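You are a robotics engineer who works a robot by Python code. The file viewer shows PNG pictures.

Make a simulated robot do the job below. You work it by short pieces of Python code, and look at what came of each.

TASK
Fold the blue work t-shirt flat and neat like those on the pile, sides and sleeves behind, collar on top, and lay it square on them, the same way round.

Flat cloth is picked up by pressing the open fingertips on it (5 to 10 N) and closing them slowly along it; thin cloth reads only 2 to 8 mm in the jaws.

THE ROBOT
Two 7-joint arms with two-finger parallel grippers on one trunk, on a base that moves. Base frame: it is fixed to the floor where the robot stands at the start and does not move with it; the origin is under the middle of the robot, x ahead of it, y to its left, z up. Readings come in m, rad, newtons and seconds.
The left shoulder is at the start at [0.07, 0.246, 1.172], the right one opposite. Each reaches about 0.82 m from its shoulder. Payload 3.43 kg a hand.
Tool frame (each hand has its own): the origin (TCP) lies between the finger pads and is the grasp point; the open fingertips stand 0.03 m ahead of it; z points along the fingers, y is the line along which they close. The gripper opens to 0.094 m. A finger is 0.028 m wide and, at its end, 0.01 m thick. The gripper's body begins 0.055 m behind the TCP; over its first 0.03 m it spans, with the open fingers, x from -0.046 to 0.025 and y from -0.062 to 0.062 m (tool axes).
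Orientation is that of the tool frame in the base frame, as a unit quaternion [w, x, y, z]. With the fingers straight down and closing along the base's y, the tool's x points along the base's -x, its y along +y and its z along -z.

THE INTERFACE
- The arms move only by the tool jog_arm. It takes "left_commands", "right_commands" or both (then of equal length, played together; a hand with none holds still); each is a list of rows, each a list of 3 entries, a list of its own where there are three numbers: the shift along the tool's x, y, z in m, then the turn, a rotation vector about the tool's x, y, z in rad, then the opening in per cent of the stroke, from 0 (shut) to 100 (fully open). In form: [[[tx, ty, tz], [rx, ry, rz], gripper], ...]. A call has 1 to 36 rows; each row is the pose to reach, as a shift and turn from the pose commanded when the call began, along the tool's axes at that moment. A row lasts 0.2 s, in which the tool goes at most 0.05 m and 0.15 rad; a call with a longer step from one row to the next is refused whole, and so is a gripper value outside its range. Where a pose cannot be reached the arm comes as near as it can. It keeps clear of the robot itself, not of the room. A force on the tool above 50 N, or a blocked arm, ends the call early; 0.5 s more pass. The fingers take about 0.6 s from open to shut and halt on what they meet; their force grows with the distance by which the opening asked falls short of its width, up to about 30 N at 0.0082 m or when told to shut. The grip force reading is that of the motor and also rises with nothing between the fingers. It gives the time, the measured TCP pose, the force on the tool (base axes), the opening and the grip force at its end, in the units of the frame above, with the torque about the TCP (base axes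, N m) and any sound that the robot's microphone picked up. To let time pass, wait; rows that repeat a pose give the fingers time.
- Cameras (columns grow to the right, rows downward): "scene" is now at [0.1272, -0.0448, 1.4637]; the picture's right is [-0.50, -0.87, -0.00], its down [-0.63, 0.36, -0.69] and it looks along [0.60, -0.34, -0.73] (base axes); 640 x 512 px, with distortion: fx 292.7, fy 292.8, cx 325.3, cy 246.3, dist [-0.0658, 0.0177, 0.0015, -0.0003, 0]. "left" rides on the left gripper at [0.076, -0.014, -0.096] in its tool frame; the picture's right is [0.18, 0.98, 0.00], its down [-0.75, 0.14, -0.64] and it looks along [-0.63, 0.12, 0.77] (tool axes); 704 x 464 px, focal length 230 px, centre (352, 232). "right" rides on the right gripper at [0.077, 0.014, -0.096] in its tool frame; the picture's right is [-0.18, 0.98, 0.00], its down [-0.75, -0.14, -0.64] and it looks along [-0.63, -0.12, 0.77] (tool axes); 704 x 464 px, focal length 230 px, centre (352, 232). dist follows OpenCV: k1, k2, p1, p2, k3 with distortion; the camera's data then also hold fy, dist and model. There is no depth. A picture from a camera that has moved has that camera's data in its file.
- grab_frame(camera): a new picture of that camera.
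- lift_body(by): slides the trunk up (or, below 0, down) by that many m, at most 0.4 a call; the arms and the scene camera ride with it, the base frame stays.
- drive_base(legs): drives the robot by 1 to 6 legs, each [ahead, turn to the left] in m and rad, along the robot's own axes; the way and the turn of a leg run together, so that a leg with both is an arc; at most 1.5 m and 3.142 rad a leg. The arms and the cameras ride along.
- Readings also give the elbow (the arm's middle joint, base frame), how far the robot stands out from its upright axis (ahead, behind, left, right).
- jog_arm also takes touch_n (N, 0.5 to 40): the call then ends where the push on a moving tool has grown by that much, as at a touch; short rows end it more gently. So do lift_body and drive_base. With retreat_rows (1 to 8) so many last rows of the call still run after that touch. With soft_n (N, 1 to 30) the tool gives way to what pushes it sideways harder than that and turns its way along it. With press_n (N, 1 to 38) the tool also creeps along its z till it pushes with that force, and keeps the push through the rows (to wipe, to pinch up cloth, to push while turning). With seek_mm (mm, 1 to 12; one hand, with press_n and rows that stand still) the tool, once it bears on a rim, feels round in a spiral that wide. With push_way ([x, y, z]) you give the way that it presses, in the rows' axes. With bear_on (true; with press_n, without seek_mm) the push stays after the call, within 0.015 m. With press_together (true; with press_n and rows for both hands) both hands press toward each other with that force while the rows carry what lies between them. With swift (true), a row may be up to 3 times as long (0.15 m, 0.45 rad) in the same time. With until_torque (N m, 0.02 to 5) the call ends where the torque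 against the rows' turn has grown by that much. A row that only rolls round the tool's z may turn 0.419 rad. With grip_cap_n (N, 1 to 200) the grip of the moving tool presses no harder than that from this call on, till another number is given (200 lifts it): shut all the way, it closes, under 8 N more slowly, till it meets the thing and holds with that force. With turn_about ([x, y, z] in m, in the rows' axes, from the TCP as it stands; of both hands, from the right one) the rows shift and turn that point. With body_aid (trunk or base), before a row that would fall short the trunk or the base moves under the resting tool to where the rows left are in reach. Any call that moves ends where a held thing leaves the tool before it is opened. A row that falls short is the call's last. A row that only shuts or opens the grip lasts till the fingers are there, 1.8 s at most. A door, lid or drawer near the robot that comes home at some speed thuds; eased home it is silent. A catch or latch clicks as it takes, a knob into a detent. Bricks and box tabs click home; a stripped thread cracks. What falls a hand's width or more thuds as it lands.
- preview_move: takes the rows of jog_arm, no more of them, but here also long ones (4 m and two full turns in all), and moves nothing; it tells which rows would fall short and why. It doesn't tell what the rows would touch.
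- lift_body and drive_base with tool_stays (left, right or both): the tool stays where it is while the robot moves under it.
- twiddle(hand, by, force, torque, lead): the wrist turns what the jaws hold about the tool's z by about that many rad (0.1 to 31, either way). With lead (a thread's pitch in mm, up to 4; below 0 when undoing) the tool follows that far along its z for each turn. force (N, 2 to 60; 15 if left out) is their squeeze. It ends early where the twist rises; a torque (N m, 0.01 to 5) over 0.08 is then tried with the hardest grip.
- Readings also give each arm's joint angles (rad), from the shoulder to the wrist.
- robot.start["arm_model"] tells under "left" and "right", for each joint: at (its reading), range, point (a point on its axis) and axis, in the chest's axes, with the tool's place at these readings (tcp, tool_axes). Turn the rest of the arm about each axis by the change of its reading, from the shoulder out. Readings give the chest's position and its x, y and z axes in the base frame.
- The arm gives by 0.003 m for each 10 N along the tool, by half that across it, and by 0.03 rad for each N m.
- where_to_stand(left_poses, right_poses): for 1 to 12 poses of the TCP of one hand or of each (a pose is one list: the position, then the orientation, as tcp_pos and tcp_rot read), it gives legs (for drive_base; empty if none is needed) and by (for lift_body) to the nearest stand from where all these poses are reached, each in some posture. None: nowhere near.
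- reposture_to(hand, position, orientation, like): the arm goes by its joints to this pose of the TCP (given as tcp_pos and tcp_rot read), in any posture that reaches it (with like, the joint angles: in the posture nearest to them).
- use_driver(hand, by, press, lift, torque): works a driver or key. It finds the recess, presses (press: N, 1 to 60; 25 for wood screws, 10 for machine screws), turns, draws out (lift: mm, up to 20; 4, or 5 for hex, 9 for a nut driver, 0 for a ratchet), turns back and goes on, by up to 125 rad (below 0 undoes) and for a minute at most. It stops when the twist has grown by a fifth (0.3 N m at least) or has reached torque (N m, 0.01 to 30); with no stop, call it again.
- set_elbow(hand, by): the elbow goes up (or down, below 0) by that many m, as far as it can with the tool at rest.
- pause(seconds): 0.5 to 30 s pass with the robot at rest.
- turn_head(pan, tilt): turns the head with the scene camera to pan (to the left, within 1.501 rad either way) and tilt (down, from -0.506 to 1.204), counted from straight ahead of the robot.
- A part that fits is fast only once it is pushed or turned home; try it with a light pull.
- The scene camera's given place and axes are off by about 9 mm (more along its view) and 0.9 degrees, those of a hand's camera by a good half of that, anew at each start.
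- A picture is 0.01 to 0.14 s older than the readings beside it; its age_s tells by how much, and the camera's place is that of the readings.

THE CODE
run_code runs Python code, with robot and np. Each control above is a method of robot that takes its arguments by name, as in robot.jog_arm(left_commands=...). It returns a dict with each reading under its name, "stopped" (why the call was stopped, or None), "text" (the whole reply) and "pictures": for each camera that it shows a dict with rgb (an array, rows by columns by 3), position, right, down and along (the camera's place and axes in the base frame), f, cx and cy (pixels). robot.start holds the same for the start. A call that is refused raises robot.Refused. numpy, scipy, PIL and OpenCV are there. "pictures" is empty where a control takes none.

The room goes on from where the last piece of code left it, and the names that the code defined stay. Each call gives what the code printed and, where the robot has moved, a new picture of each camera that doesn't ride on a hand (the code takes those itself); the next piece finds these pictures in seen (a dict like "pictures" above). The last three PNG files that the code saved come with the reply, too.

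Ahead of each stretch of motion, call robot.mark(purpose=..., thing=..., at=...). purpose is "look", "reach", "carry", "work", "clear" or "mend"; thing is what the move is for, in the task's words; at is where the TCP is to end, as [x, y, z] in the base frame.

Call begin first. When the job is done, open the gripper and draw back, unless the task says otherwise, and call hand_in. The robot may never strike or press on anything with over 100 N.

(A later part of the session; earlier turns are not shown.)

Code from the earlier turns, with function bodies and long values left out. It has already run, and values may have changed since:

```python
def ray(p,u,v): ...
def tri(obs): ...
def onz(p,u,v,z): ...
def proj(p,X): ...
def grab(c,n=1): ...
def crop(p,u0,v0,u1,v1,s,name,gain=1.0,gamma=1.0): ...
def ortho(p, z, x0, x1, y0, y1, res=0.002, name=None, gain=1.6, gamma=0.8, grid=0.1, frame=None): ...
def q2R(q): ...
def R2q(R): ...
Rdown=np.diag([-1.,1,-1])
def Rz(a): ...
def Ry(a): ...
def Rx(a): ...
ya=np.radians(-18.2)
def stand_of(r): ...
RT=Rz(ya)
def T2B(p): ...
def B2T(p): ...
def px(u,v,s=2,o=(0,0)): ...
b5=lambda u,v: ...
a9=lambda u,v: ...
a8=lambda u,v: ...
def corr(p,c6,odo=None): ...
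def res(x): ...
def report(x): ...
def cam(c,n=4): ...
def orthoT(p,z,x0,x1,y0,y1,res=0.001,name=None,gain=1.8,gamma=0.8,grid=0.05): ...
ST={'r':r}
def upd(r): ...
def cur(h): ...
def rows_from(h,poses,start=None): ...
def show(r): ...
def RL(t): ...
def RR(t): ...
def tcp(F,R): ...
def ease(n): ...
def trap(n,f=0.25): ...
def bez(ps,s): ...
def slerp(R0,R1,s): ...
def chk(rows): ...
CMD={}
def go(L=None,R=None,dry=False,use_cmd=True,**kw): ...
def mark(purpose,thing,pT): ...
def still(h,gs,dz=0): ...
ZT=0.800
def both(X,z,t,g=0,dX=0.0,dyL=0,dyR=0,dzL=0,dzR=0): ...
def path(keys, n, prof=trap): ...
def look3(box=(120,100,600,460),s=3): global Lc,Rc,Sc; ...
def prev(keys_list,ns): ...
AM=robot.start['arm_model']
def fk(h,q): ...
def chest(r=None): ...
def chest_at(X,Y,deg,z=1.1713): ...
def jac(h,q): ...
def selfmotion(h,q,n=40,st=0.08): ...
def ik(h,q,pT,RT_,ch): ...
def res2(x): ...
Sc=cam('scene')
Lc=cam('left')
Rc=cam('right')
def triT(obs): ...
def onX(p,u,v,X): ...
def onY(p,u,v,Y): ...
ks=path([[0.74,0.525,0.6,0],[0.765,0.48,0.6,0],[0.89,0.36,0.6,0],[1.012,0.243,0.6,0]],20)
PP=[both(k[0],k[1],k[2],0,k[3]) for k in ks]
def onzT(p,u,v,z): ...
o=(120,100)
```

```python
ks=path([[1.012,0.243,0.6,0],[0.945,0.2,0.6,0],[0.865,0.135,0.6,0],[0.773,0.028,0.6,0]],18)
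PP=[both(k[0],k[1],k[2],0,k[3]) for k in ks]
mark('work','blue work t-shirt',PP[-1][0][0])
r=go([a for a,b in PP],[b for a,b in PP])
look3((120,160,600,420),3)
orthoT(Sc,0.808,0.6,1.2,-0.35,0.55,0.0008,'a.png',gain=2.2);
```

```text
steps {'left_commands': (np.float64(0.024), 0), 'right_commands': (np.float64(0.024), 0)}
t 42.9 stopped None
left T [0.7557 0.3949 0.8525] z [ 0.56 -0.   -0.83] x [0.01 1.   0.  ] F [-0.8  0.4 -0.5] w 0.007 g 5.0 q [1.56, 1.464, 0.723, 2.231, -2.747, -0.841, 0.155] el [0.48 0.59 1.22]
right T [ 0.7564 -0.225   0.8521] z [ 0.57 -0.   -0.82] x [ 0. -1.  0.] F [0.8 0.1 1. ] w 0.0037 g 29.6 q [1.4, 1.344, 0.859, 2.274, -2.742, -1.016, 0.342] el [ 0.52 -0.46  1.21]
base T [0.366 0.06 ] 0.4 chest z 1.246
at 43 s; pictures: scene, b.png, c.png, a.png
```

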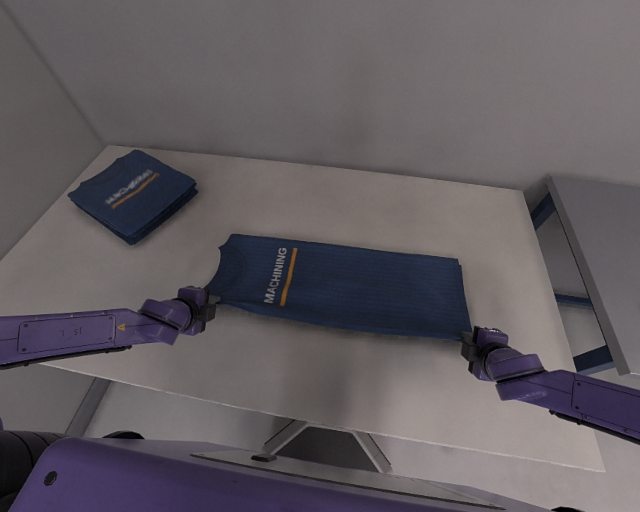

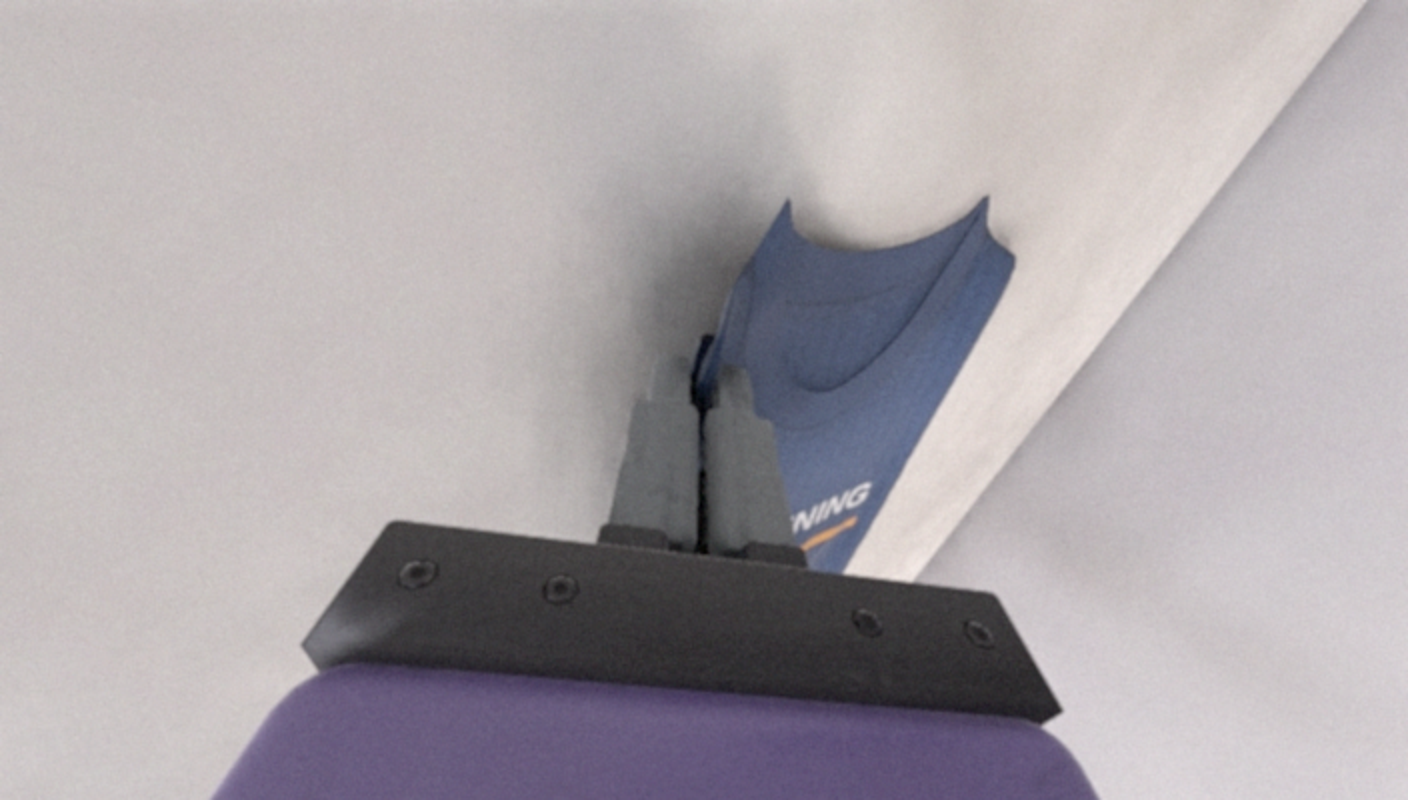

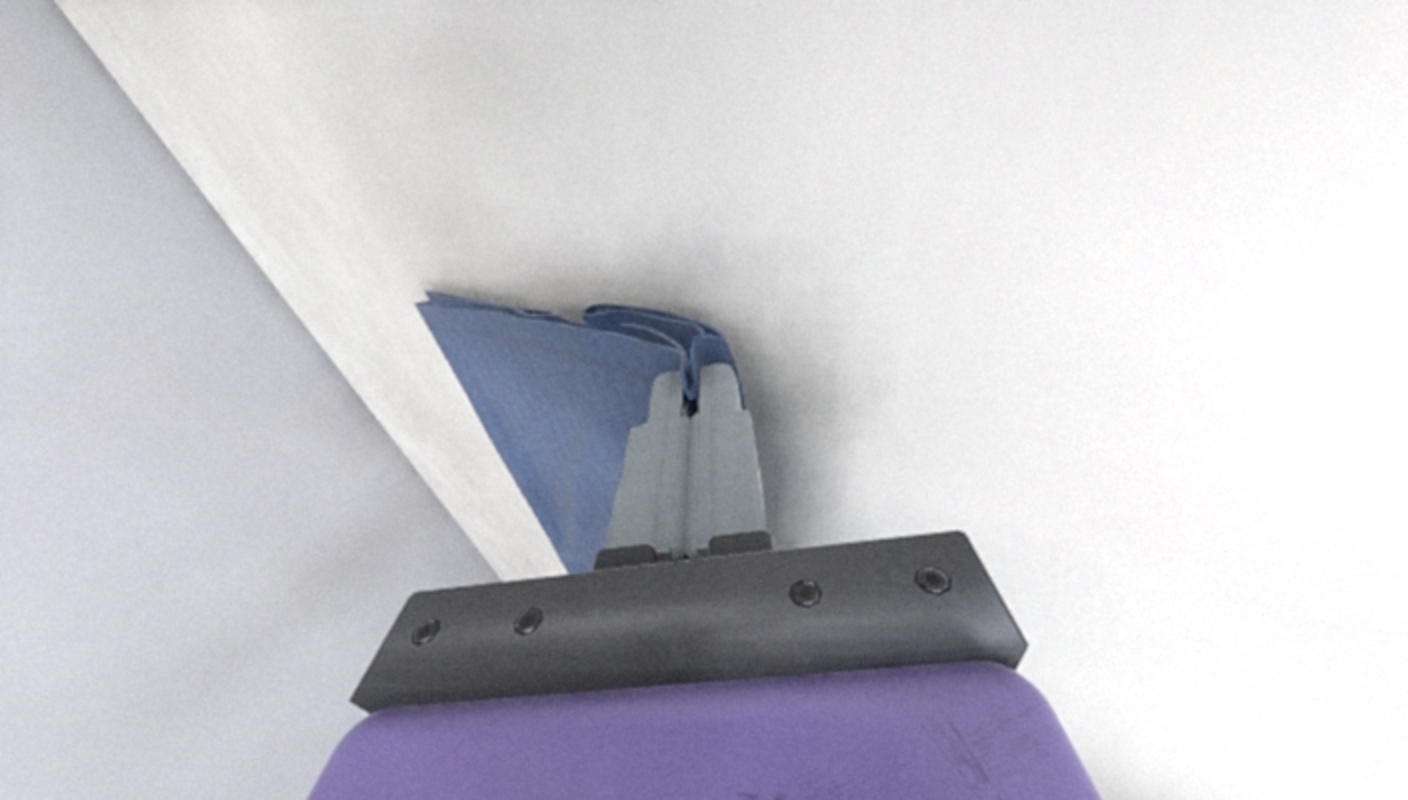

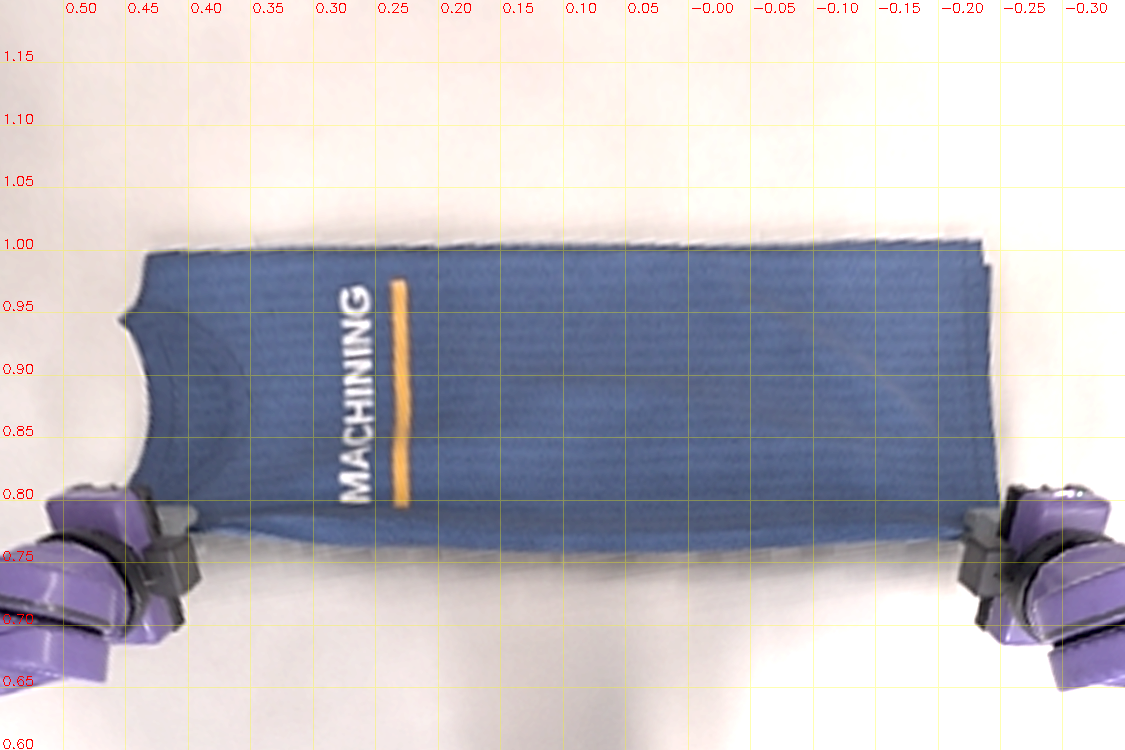

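```python
seq=[(0.767,0.021,0.59,0),(0.762,0.017,0.58,0)]
PP=[both(X,z,t,g) for X,z,t,g in seq]
mark('work','blue work t-shirt',PP[-1][0][0])
r=go([a for a,b in PP],[b for a,b in PP])
seq=[(0.762,0.018,0.58,28),(0.756,0.022,0.56,28),(0.745,0.032,0.52,28),(0.733,0.048,0.45,28),(0.725,0.07,0.36,34),(0.724,0.095,0.27,42),(0.728,0.115,0.2,50),(0.732,0.125,0.16,55)]
PP=[both(X,z,t,g) for X,z,t,g in seq]
mark('clear','blue work t-shirt',PP[-1][0][0])
r=go([a for a,b in PP],[b for a,b in PP])
look3((120,160,600,420),3)
orthoT(Sc,0.81,0.6,1.2,-0.35,0.55,0.0008,'a.png',gain=2.2);
```

```text
steps {'left_commands': (np.float64(0.0089), 0.01), 'right_commands': (np.float64(0.0089), 0.01)}
t 44.1 stopped None
left T [0.7447 0.3946 0.8424] z [ 0.55  0.   -0.84] x [-0.  1. -0.] F [0.1 0.4 0.1] w 0.007 g 4.8 q [1.538, 1.456, 0.707, 2.227, -2.78, -0.843, 0.197] el [0.48 0.59 1.22]
right T [ 0.7468 -0.2251  0.8417] z [ 0.55 -0.   -0.83] x [ 0. -1.  0.] F [ 0.6 -0.3  0.8] w 0.0037 g 29.9 q [1.381, 1.333, 0.845, 2.265, -2.759, -1.016, 0.361] el [ 0.53 -0.46  1.21]
base T [0.366 0.06 ] 0.4 chest z 1.246
steps {'left_commands': (np.float64(0.0259), 0.09), 'right_commands': (np.float64(0.0259), 0.09)}
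t 46.7 stopped None
left T [0.7267 0.3947 0.9549] z [ 0.16 -0.   -0.99] x [ 0.  1. -0.] F [-0.6  0.6 -0.3] w 0.052 g 0.0 q [1.799, 1.625, 0.976, 2.363, -1.553, -1.435, -0.358] el [0.44 0.6  1.23]
right T [ 0.7272 -0.2249  0.9544] z [ 0.16  0.   -0.99] x [ 0. -1. -0.] F [ 0.1 -0.6  0.1] w 0.0517 g 0.1 q [1.742, 1.499, 1.005, 2.416, -1.595, -1.436, -0.157] el [ 0.49 -0.47  1.24]
base T [0.366 0.06 ] 0.4 chest z 1.246
at 47 s; pictures: scene, b.png, c.png, a.png
```

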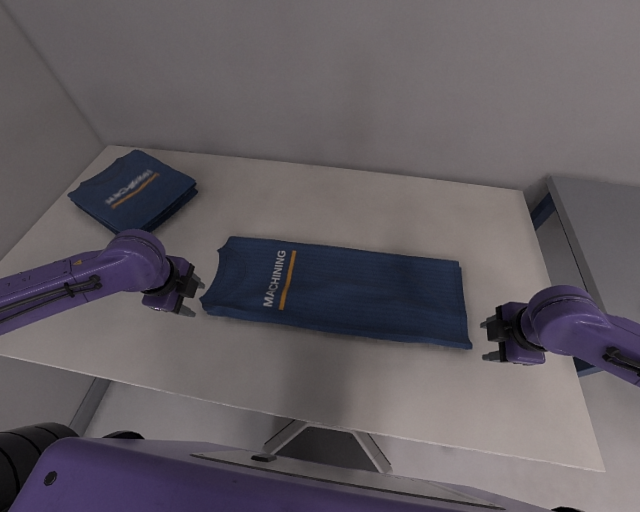

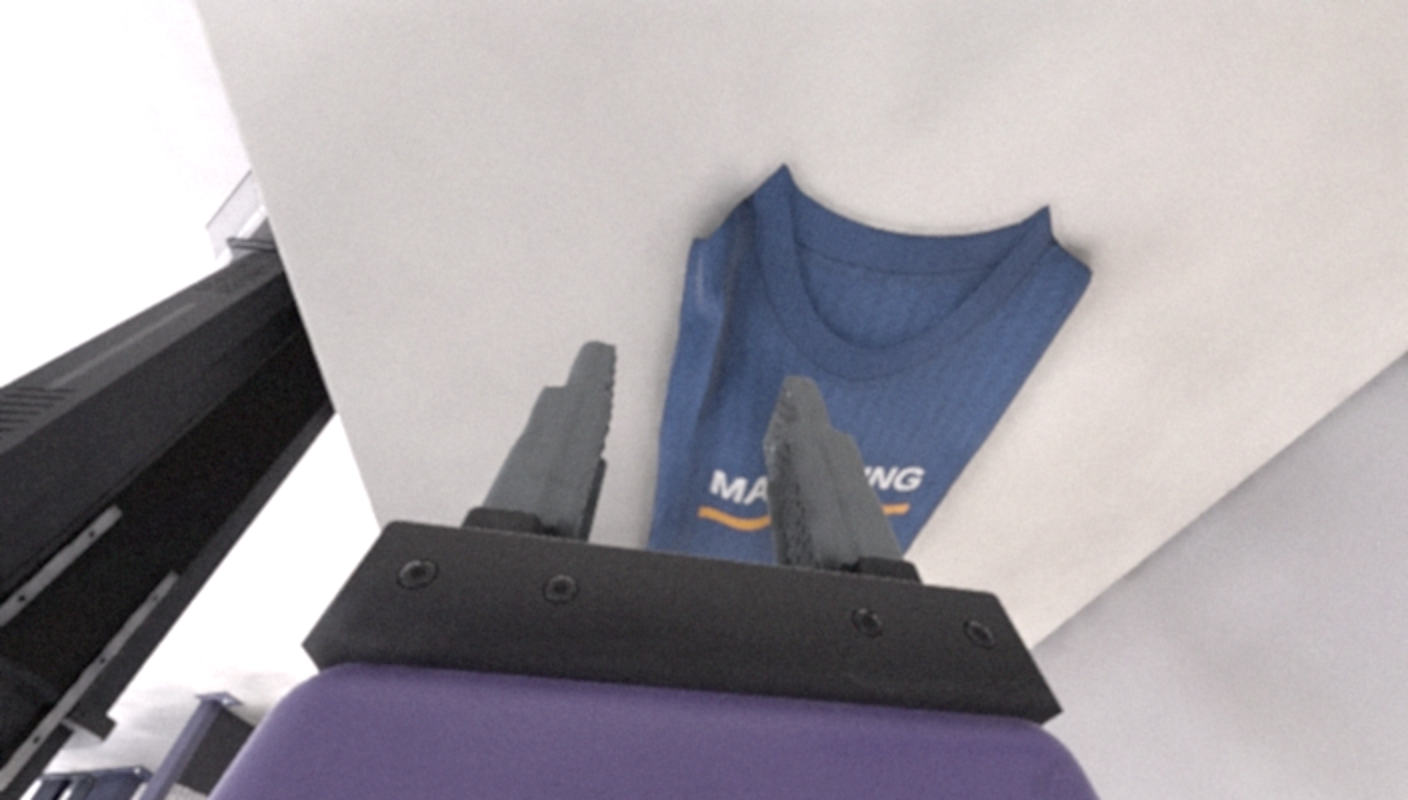

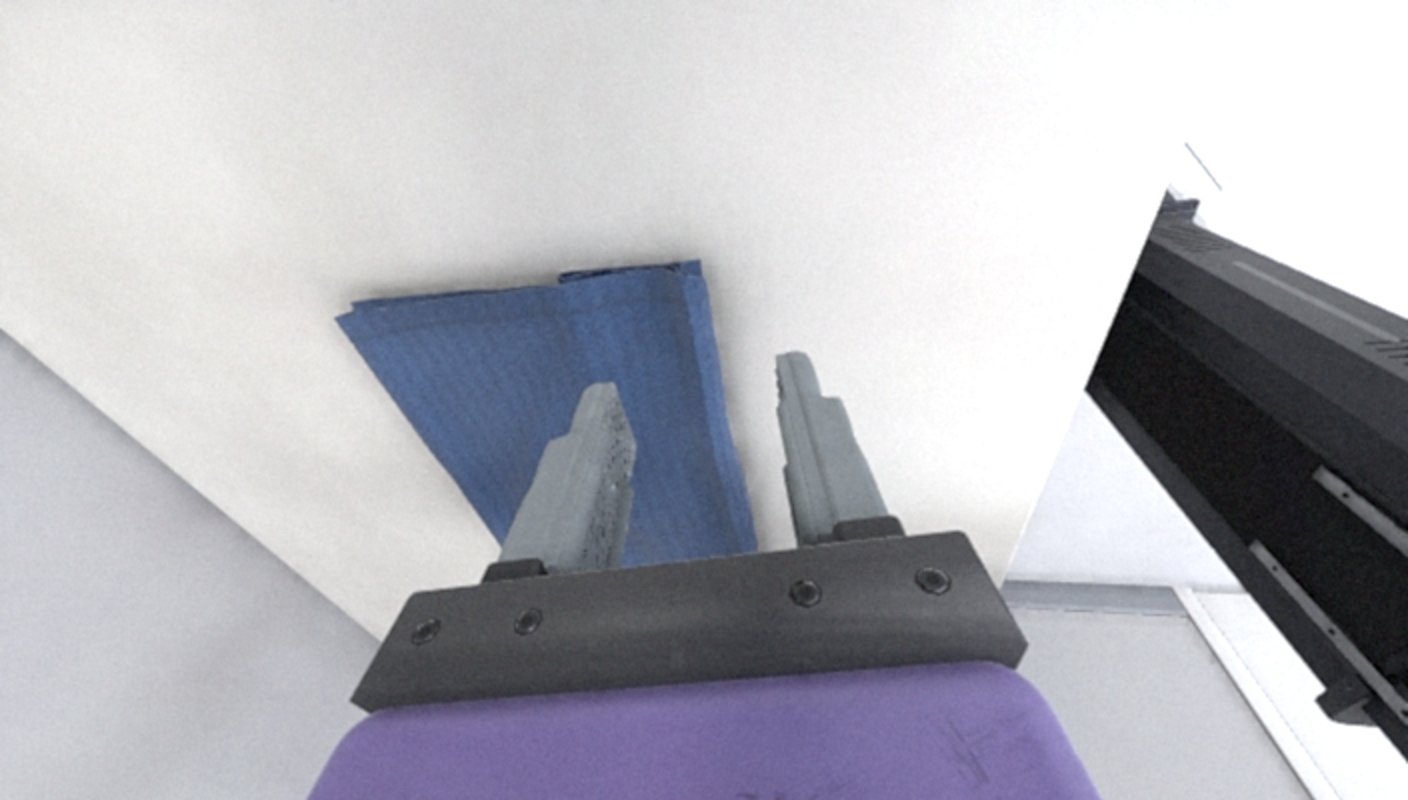

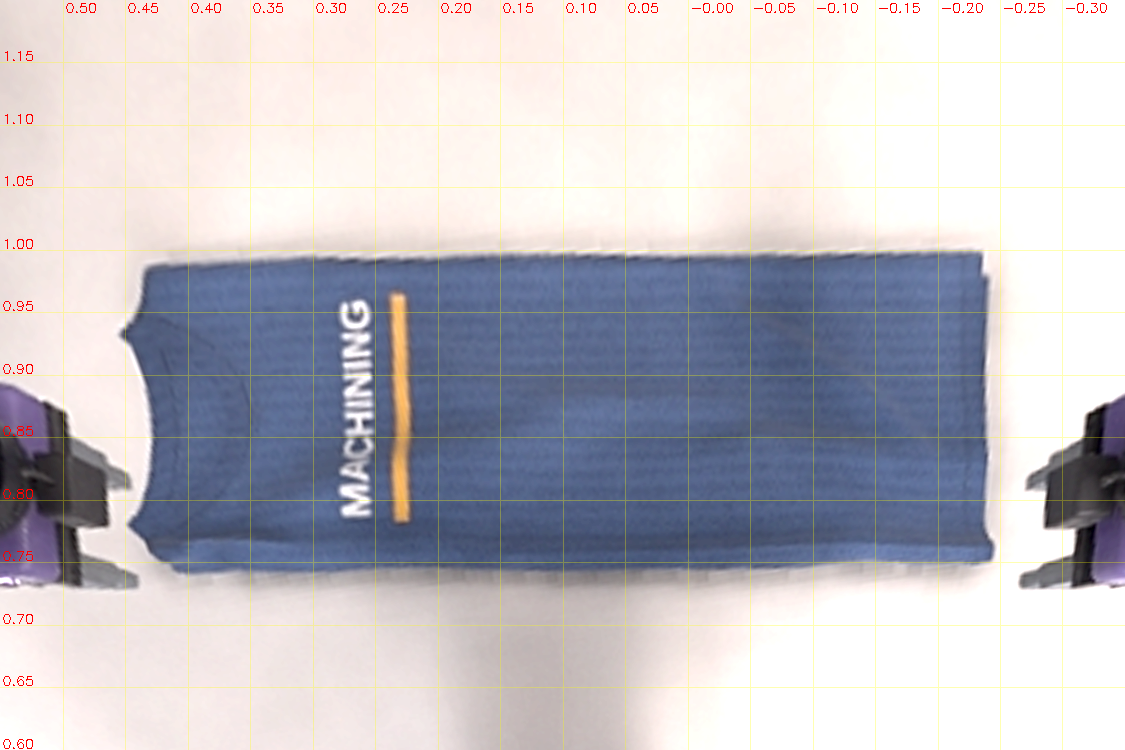

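```python
Lc=cam('left',8);Rc=cam('right',8);Sc=cam('scene',8)
crop(Lc,300,60,560,290,5,'b.png',2.2,0.9);crop(Rc,150,110,400,290,5,'c.png',1.9,0.9);crop(Sc,190,220,490,360,5,'a.png',2.8,0.9)
```

```text
at 47 s; pictures: b.png, c.png, a.png
```

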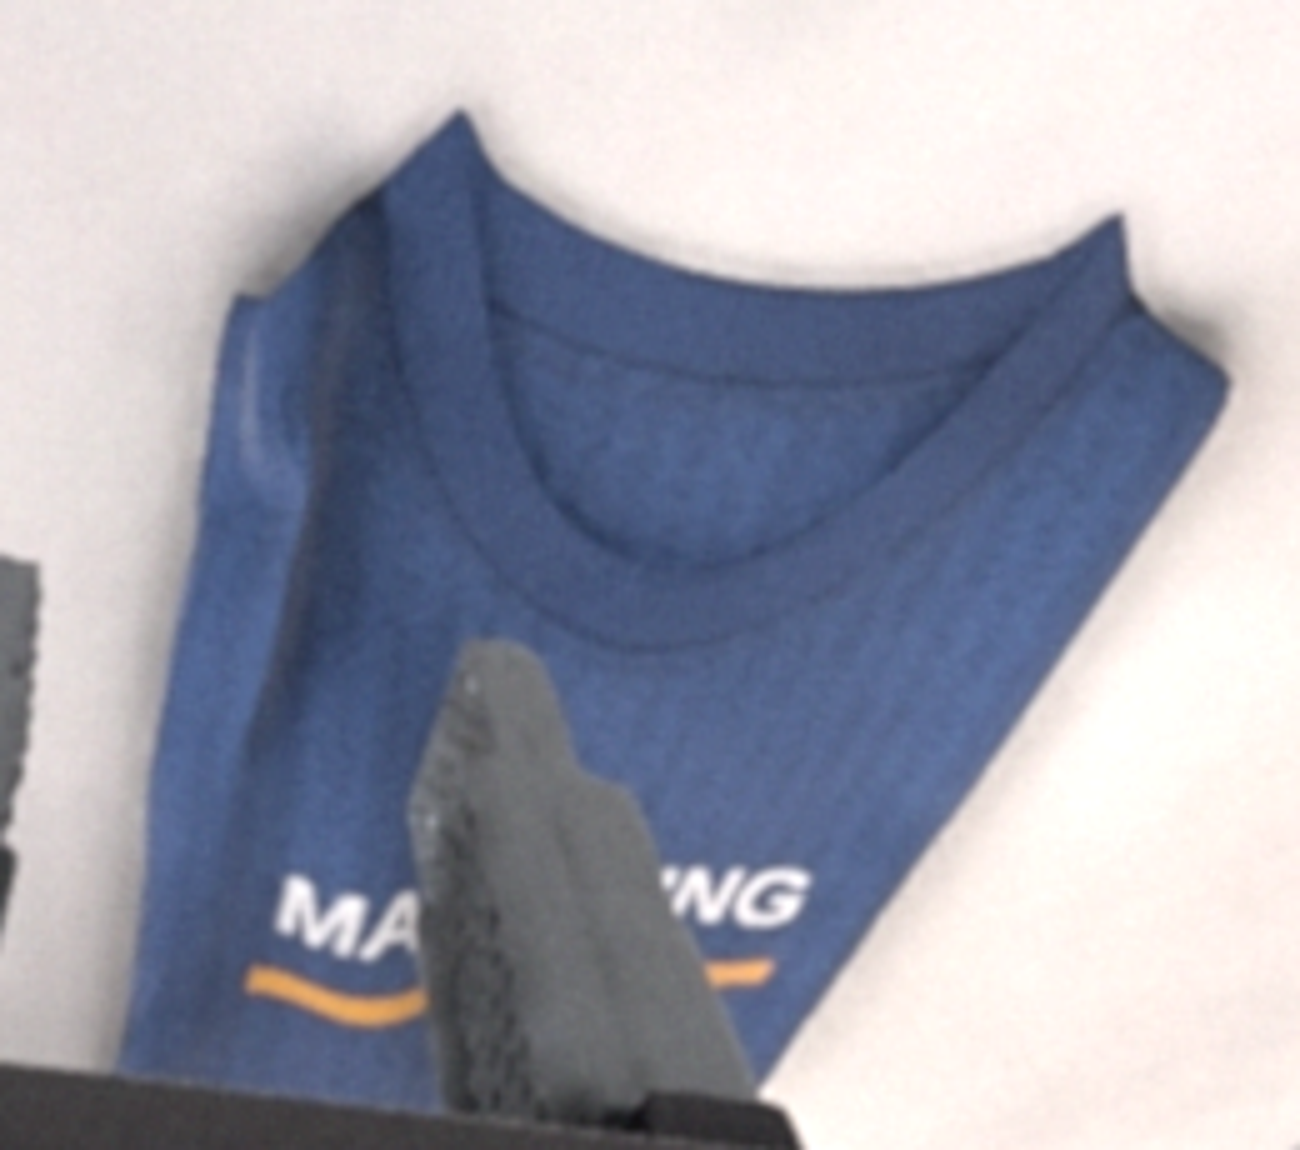

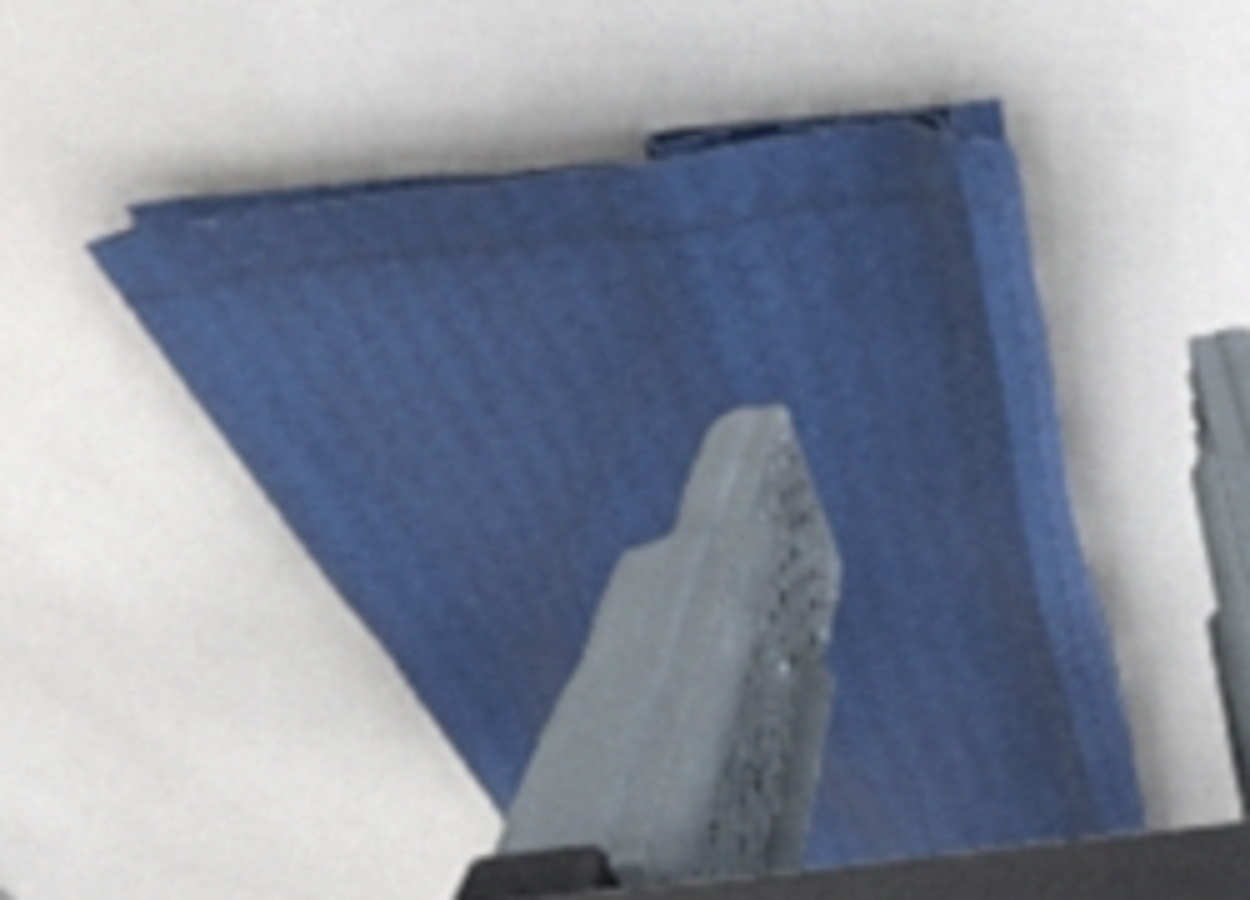

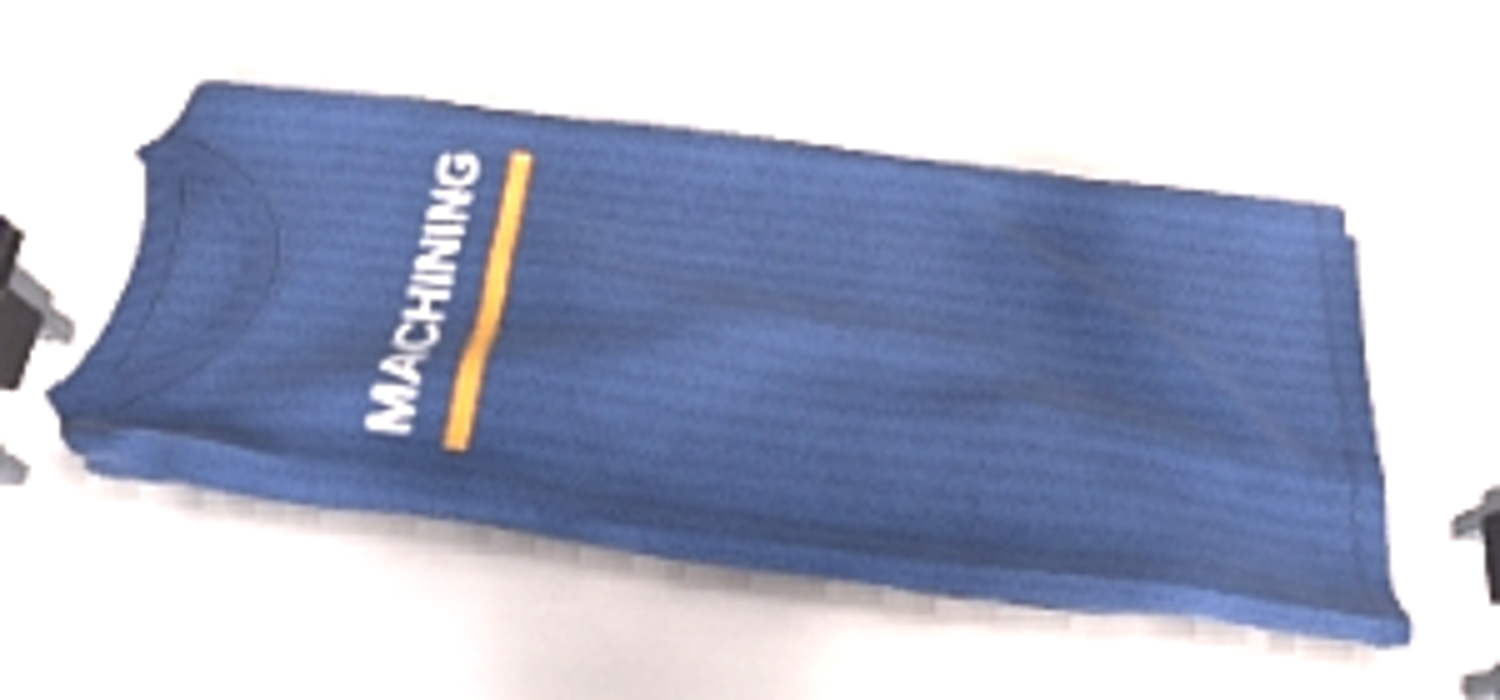

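```python
s5=lambda u,v:px(u,v,5,(190,220));l5=lambda u,v:px(u,v,5,(300,60));r5=lambda u,v:px(u,v,5,(150,110))
print('neckN',triT([(Sc,*s5(45,395)),(Lc,*l5(461,109))]))
print('neckF',triT([(Sc,*s5(136,151)),(Lc,*l5(1121,212))]))
print('shF',triT([(Sc,*s5(203,83)),(Lc,*l5(1230,380))]))
print('shN',triT([(Sc,*s5(86,467)),(Lc,*l5(234,296))]))
print('barN',triT([(Sc,*s5(455,450)),(Lc,*l5(248,981))]))
print('barF',triT([(Sc,*s5(522,153)),(Lc,*l5(772,970))]))
print('hemF top',triT([(Sc,*s5(1343,208)),(Rc,*r5(86,246))]))
print('hemF 2',triT([(Sc,*s5(1354,238)),(Rc,*r5(130,207))]))
print('hemN',triT([(Sc,*s5(1408,643)),(Rc,*r5(1001,100))]))
for uv in [(750,130),(750,577),(900,593),(600,550),(900,155)]: print(uv,onzT(Sc,*s5(*uv),0.808),onzT(Sc,*s5(*uv),0.818))
```

```text
neckN (array([0.784, 0.453, 0.8  ]), [0.0011, 0.0011])
neckF (array([0.939, 0.459, 0.801]), [0.0004, 0.0004])
shF (array([0.987, 0.432, 0.809]), [0.0005, 0.0005])
shN (array([0.747, 0.414, 0.803]), [0.0, 0.0])
barN (array([0.782, 0.227, 0.815]), [0.0008, 0.0008])
barF (array([0.965, 0.232, 0.811]), [0.0013, 0.0013])
hemF top (array([ 0.997, -0.236,  0.81 ]), [0.0001, 0.0001])
hemF 2 (array([ 0.982, -0.242,  0.805]), [0.0001, 0.0001])
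hemN (array([ 0.751, -0.24 ,  0.814]), [0.0003, 0.0003])
(750, 130) [1.002 0.105 0.808] [0.995 0.104 0.818]
(750, 577) [0.741 0.073 0.808] [0.738 0.073 0.818]
(900, 593) [0.744 0.    0.808] [0.741 0.001 0.818]
(600, 550) [0.744 0.147 0.808] [0.74  0.146 0.818]
(900, 155) [0.997 0.017 0.808] [0.991 0.018 0.818]
at 47 s; pictures: none, as the robot has not moved
```

```python
Cf=np.array([1.0405,0.6585]);AP=np.radians(66.6);ZP=0.851
def pair(cx,cy,z,ang,t,half,g=0):
    # ang: direction (T frame) in which the collar lies; fingers lean that way by t; F = fingertip point
    a=np.array([np.cos(ang),np.sin(ang),0]);w=np.array([np.sin(ang),-np.cos(ang),0])
    R=Rz(ang-np.pi/2)@Rx(t)@Rdown
    c=np.array([cx,cy,z])
    return (tcp(c-half*w,R),R,g),(tcp(c+half*w,R),R,g)
def onpile(s,h,t,half=0.092,g=0,u=0.0):
    a=np.array([np.cos(AP),np.sin(AP)]);w=np.array([a[1],-a[0]]);c=Cf+s*a+u*w
    return pair(c[0],c[1],ZP+h,AP,t,half,g)
print(onpile(0.33,0.335,0.6)[0][1][:,2])
def Bpose(p): return [float(v) for v in T2B(p[0])]+R2q(RT@p[1])
def stand_of(w):
    legs=w.get('legs')
    if legs is None: return None
    x_,y_,th=ST['r']['robot x, y, heading']
    for a,t in legs:
        k=1 if abs(t)<1e-6 else np.sin(t/2)/(t/2)
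        x_+=k*a*np.cos(th+t/2);y_+=k*a*np.sin(th+t/2);th+=t
    return B2T([x_,y_,0])[:2].round(3),round(np.degrees(th-ya),1),w['by']
for t0 in(0.3,0.6,0.9,1.2):
    PP=[onpile(0.33,0.335,t0),onpile(0.19,0.18,(t0+0.6)/2),onpile(0.04,0.02,0.6)]
    w=robot.where_to_stand(left_poses=[Bpose(a) for a,b in PP],right_poses=[Bpose(b) for a,b in PP]);print(t0,stand_of(w))
PP=[pair(0.8685,0.09,ZT+z,np.pi/2,0,0.092,85) for z in(0.1,0.01)]
print(robot.preview_move(left_commands=rows_from('left',[a for a,b in PP]),right_commands=rows_from('right',[b for a,b in PP]))['text'])
w=robot.where_to_stand(left_poses=[Bpose(a) for a,b in PP],right_poses=[Bpose(b) for a,b in PP]);print(stand_of(w))
```

```text
[ 0.22424657  0.51820324 -0.82533561]
0.3 None
0.6 None
0.9 None
1.2 (array([0.513, 0.586]), np.float64(30.3), 0.0)
every row is in reach
(array([0.441, 0.135]), np.float64(0.4), -0.1)
at 47 s; pictures: scene
```

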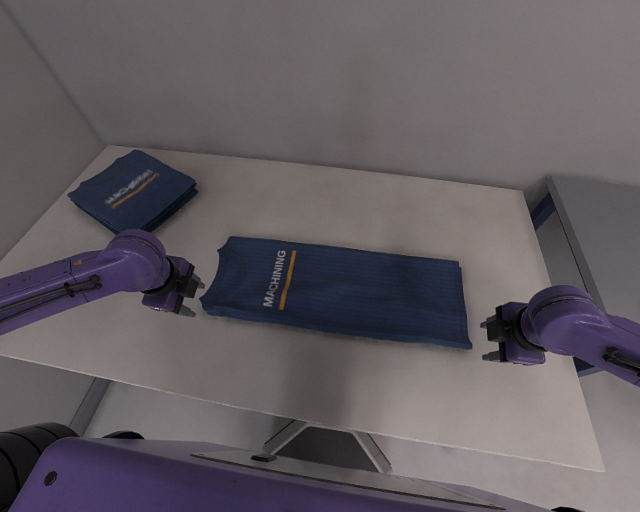

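```python
def wristdist(h,pose,ch):
    c,C=ch;sh=c+C@np.array(AM[h]['point'][1]);wr=pose[0]-0.19*pose[1][:,2];return np.linalg.norm(wr-sh)
for q4 in (0.035,0.3,0.6,0.9):
    q=np.array(AM['left']['at']);q[3]=q4;p,R,pts,ax=fk('left',q);print(q4,np.linalg.norm(pts[5]-pts[1]).round(3))
for st in [(0.513,0.586,30),(0.51,0.64,25),(0.51,0.64,30),(0.50,0.66,25),(0.50,0.68,25),(0.51,0.66,20),(0.50,0.66,30),(0.52,0.62,25)]:
    ch=chest_at(*st,1.246)
    out=[]
    for t0 in(0.6,0.9,1.1):
        a,b_=onpile(0.33,0.335,t0);out.append((t0,round(wristdist('left',a,ch),3),round(wristdist('right',b_,ch),3)))
    a,b_=onpile(0.04,0.02,0.6);out.append(('end',round(wristdist('left',a,ch),3),round(wristdist('right',b_,ch),3)))
    print(st,[tuple(map(lambda v:v if isinstance(v,str) else float(v),o_)) for o_ in out])
```

```text
0.035 0.625
0.3 0.626
0.6 0.614
0.9 0.588
(0.513, 0.586, 30) [(0.6, 0.602, 0.661), (0.9, 0.574, 0.613), (1.1, 0.561, 0.589), ('end', 0.555, 0.461)]
(0.51, 0.64, 25) [(0.6, 0.582, 0.654), (0.9, 0.557, 0.607), (1.1, 0.547, 0.584), ('end', 0.565, 0.468)]
(0.51, 0.64, 30) [(0.6, 0.603, 0.632), (0.9, 0.579, 0.586), (1.1, 0.568, 0.563), ('end', 0.58, 0.45)]
(0.5, 0.66, 25) [(0.6, 0.592, 0.651), (0.9, 0.57, 0.606), (1.1, 0.56, 0.583), ('end', 0.583, 0.473)]
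(0.5, 0.68, 25) [(0.6, 0.593, 0.641), (0.9, 0.572, 0.596), (1.1, 0.563, 0.574), ('end', 0.593, 0.47)]
(0.51, 0.66, 20) [(0.6, 0.561, 0.665), (0.9, 0.538, 0.619), (1.1, 0.529, 0.596), ('end', 0.559, 0.482)]
(0.5, 0.66, 30) [(0.6, 0.613, 0.63), (0.9, 0.591, 0.584), (1.1, 0.581, 0.562), ('end', 0.598, 0.456)]
(0.52, 0.62, 25) [(0.6, 0.572, 0.657), (0.9, 0.546, 0.61), (1.1, 0.534, 0.586), ('end', 0.547, 0.463)]
at 47 s; pictures: none, as the robot has not moved
```

```python
def base_now():
    b=ST['r']['robot x, y, heading'];p=B2T([b[0],b[1],0]);return (p[0],p[1],np.degrees(b[2]-ya))
def rel(pose,frm,to):
    Rr_=Rz(np.radians(to[2]-frm[2]));return (Rr_@(pose[0]-[frm[0],frm[1],0])+[to[0],to[1],0],Rr_@pose[1],pose[2])
def interp(A,B,n): return [(A[0]*(1-s)+B[0]*s,slerp(A[1],B[1],s),B[2]) for s in np.arange(1,n+1)/n]
def emul(segs):
    now=base_now();L=[(*cur('left'),55)];Rr=[(*cur('right'),55)]
    for (a,b_),st,n in segs:
        L+=interp(L[-1],rel(a,st,now),n);Rr+=interp(Rr[-1],rel(b_,st,now),n)
    return robot.preview_move(left_commands=rows_from('left',L[1:]),right_commands=rows_from('right',Rr[1:]))['text']
SP=(0.51,0.64,28)
for hd in(25,32,39):
    st=(0.385,0.066,hd)
    print(hd,emul([(pair(0.8685,0.09,ZT+0.10,np.pi/2,0,0.092,85),st,7),(pair(0.8685,0.09,ZT+0.005,np.pi/2,0,0.092,85),st,3),
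      (pair(0.8685,0.31,ZT+0.24,np.pi/2,0.3,0.092,0),st,6),(pair(0.85,0.36,ZT+0.42,np.radians(hd+45),0.6,0.092,0),st,4),
      (onpile(0.33,0.335,1.0),SP,6),(onpile(0.04,0.02,0.6),SP,8),(onpile(-0.02,0.1,0.4),SP,2)]))
```

```text
25 left hand would fall short: row 34, 35, 36 (row 34: the arm would meet the robot's body; short by 0.022 m and 0.017 rad; the last pose is in reach with the trunk moved by -0.15 m; with body_aid the robot looks for a place from which the rows are in reach)
32 left hand would fall short: row 34, 35, 36 (row 34: the arm would meet the robot's body; short by 0.022 m and 0.017 rad; the last pose is in reach with the trunk moved by -0.15 m; with body_aid the robot looks for a place from which the rows are in reach)
39 left hand would fall short: row 7, 8, 9, 10, 11, 34, 35, 36 (row 7: the arm would meet the robot's body; short by 0.013 m and 0.017 rad; the last pose is in reach with the trunk moved by -0.15 m; with body_aid the robot looks for a place from which the rows are in reach)
at 47 s; pictures: scene
```

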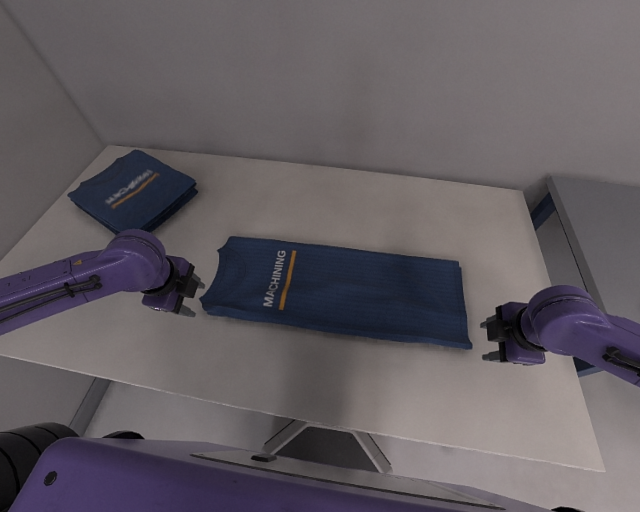

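```python
def dz(pp,d): return tuple((p[0]+[0,0,d],p[1],p[2]) for p in pp)
st=(0.385,0.066,28)
def trial(SP,t0=1.05,te=0.6,d=0):
    tx=emul([(pair(0.8685,0.09,ZT+0.10,np.pi/2,0,0.092,85),st,7),(pair(0.8685,0.09,ZT+0.005,np.pi/2,0,0.092,85),st,3),
      (pair(0.8685,0.31,ZT+0.24,np.pi/2,0.3,0.092,0),st,5),(pair(0.85,0.36,ZT+0.42,np.radians(73),0.6,0.092,0),st,3),
      (dz(onpile(0.335,0.34,t0),d),SP,6),(dz(onpile(0.035,0.018,te),d),SP,9),(dz(onpile(0.0,0.05,te-0.1),d),SP,2),(dz(onpile(-0.01,0.12,0.3),d),SP,1)])
    print(SP,t0,te,d,tx[:230])
for SP in [(0.51,0.60,28),(0.51,0.58,30),(0.51,0.62,22),(0.50,0.60,26),(0.49,0.62,25),(0.52,0.58,26)]:
    trial(SP)
trial((0.51,0.62,27),d=0.075);trial((0.51,0.62,27),te=0.45)
```

```text
(0.51, 0.6, 28) 1.05 0.6 0 every row is in reach
(0.51, 0.58, 30) 1.05 0.6 0 every row is in reach
(0.51, 0.62, 22) 1.05 0.6 0 every row is in reach
(0.5, 0.6, 26) 1.05 0.6 0 every row is in reach
(0.49, 0.62, 25) 1.05 0.6 0 every row is in reach
(0.52, 0.58, 26) 1.05 0.6 0 every row is in reach
(0.51, 0.62, 27) 1.05 0.6 0.075 every row is in reach
(0.51, 0.62, 27) 1.05 0.45 0 every row is in reach
at 47 s; pictures: scene
```

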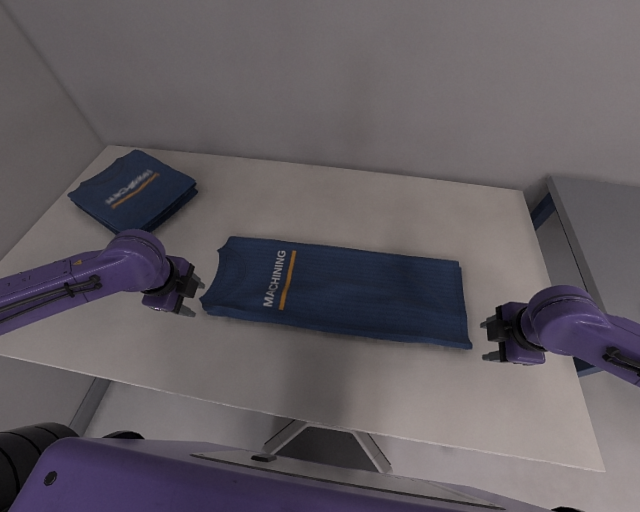

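```python
HALF=0.0895
tL,tR=pair(0.8685,0.09,ZT+0.028,np.pi/2,0,HALF,76)
mark('reach','blue work t-shirt',tR[0])
r=upd(robot.drive_base(legs=[[0.02,0.48]]));show(r);CMD.clear()
r=upd(robot.turn_head(pan=-0.25,tilt=0.95))
Sc=cam('scene',6)
orthoT(Sc,0.81,0.6,1.4,-0.35,1.1,0.0011,'a.png',gain=2.2);
n=19;L=[];Rr=[]
for s in trap(n):
    for h,t,lst,sp in(('left',tL,L,1.0),('right',tR,Rr,1.0)):
        p0,R0=cur(h)
        mid=t[0]+[0,0,0.13] if h=='right' else t[0]+[-0.03,0.12,0.13]
        lst.append((bez([p0,mid,t[0]+[0,0,0.09],t[0]],s) if h=='right' else bez([p0,(p0+mid)/2+[0.05,0.03,0],t[0]+[0,0.04,0.14],t[0]],s),slerp(R0,t[1],min(1,s*1.05)),55+21*s))
go(L,Rr,dry=True)
```

```text
t 48.8 stopped None
left T [0.5537 0.5266 0.9548] z [ 0.14  0.07 -0.99] x [-0.46  0.89 -0.  ] F [-0.5  0.2 -0.4] w 0.052 g 0.1 q [1.799, 1.623, 0.974, 2.365, -1.555, -1.436, -0.354] el [0.21 0.58 1.23]
right T [ 0.8371 -0.0236  0.9538] z [ 0.14  0.07 -0.99] x [ 0.46 -0.89  0.  ] F [0.7 0.3 0. ] w 0.0517 g 0.1 q [1.742, 1.497, 1.005, 2.416, -1.597, -1.435, -0.155] el [ 0.74 -0.35  1.24]
base T [0.383 0.068] 27.5 chest z 1.246
steps {'left_commands': (np.float64(0.0437), 0.082), 'right_commands': (np.float64(0.024), 0.151)}
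PREVIEW every row is in reach
at 50 s; pictures: scene, a.png
```

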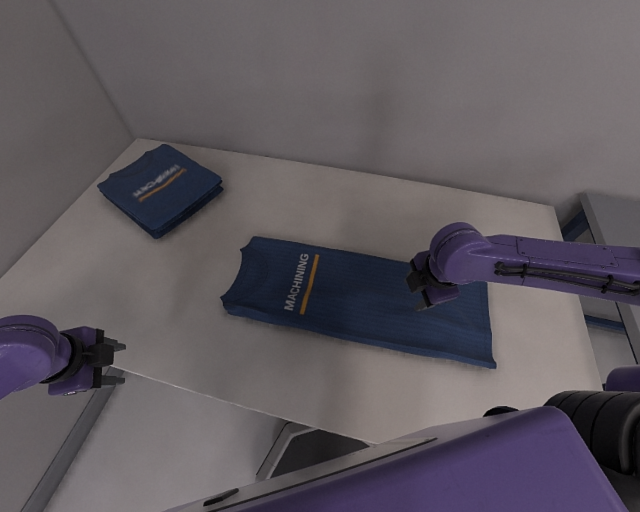

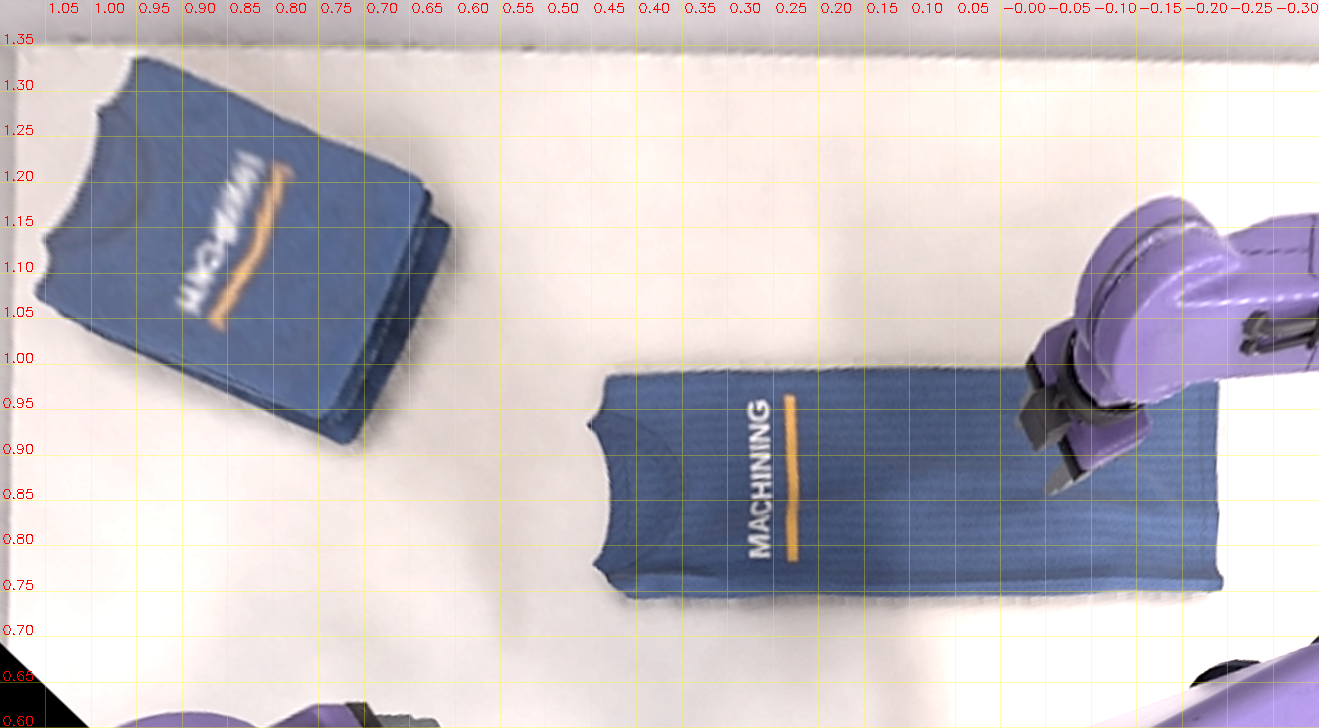

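```python
n=20;L=[];Rr=[]
for s in trap(n):
    for h,t,lst in(('left',tL,L),('right',tR,Rr)):
        p0,R0=cur(h)
        mid=t[0]+[0,0,0.13] if h=='right' else t[0]+[-0.03,0.12,0.13]
        lst.append((bez([p0,mid,t[0]+[0,0,0.09],t[0]],s) if h=='right' else bez([p0,(p0+mid)/2+[0.05,0.03,0],t[0]+[0,0.04,0.14],t[0]],s),slerp(R0,t[1],min(1,s*1.03)),55+21*s))
r=go(L,Rr)
look3((200,160,560,420),4)
```

```text
steps {'left_commands': (np.float64(0.0416), 0.076), 'right_commands': (np.float64(0.0225), 0.141)}
t 54.4 stopped None
left T [0.7792 0.0893 0.8582] z [-0.  0. -1.] x [-1.  0.  0.] F [-0.6  0.2 -0.1] w 0.0703 g 0.0 q [1.461, -0.295, 1.073, 1.278, -1.178, -1.293, 1.468] el [0.62 0.34 1.2 ]
right T [0.9585 0.0895 0.8581] z [ 0. -0. -1.] x [-1. -0. -0.] F [ 0.  -0.1  0. ] w 0.0697 g 0.0 q [1.58, 0.742, 0.988, 1.548, -1.232, -1.169, 1.602] el [ 0.85 -0.17  1.23]
base T [0.383 0.068] 27.5 chest z 1.2441
at 54 s; pictures: scene, b.png, c.png, a.png
```

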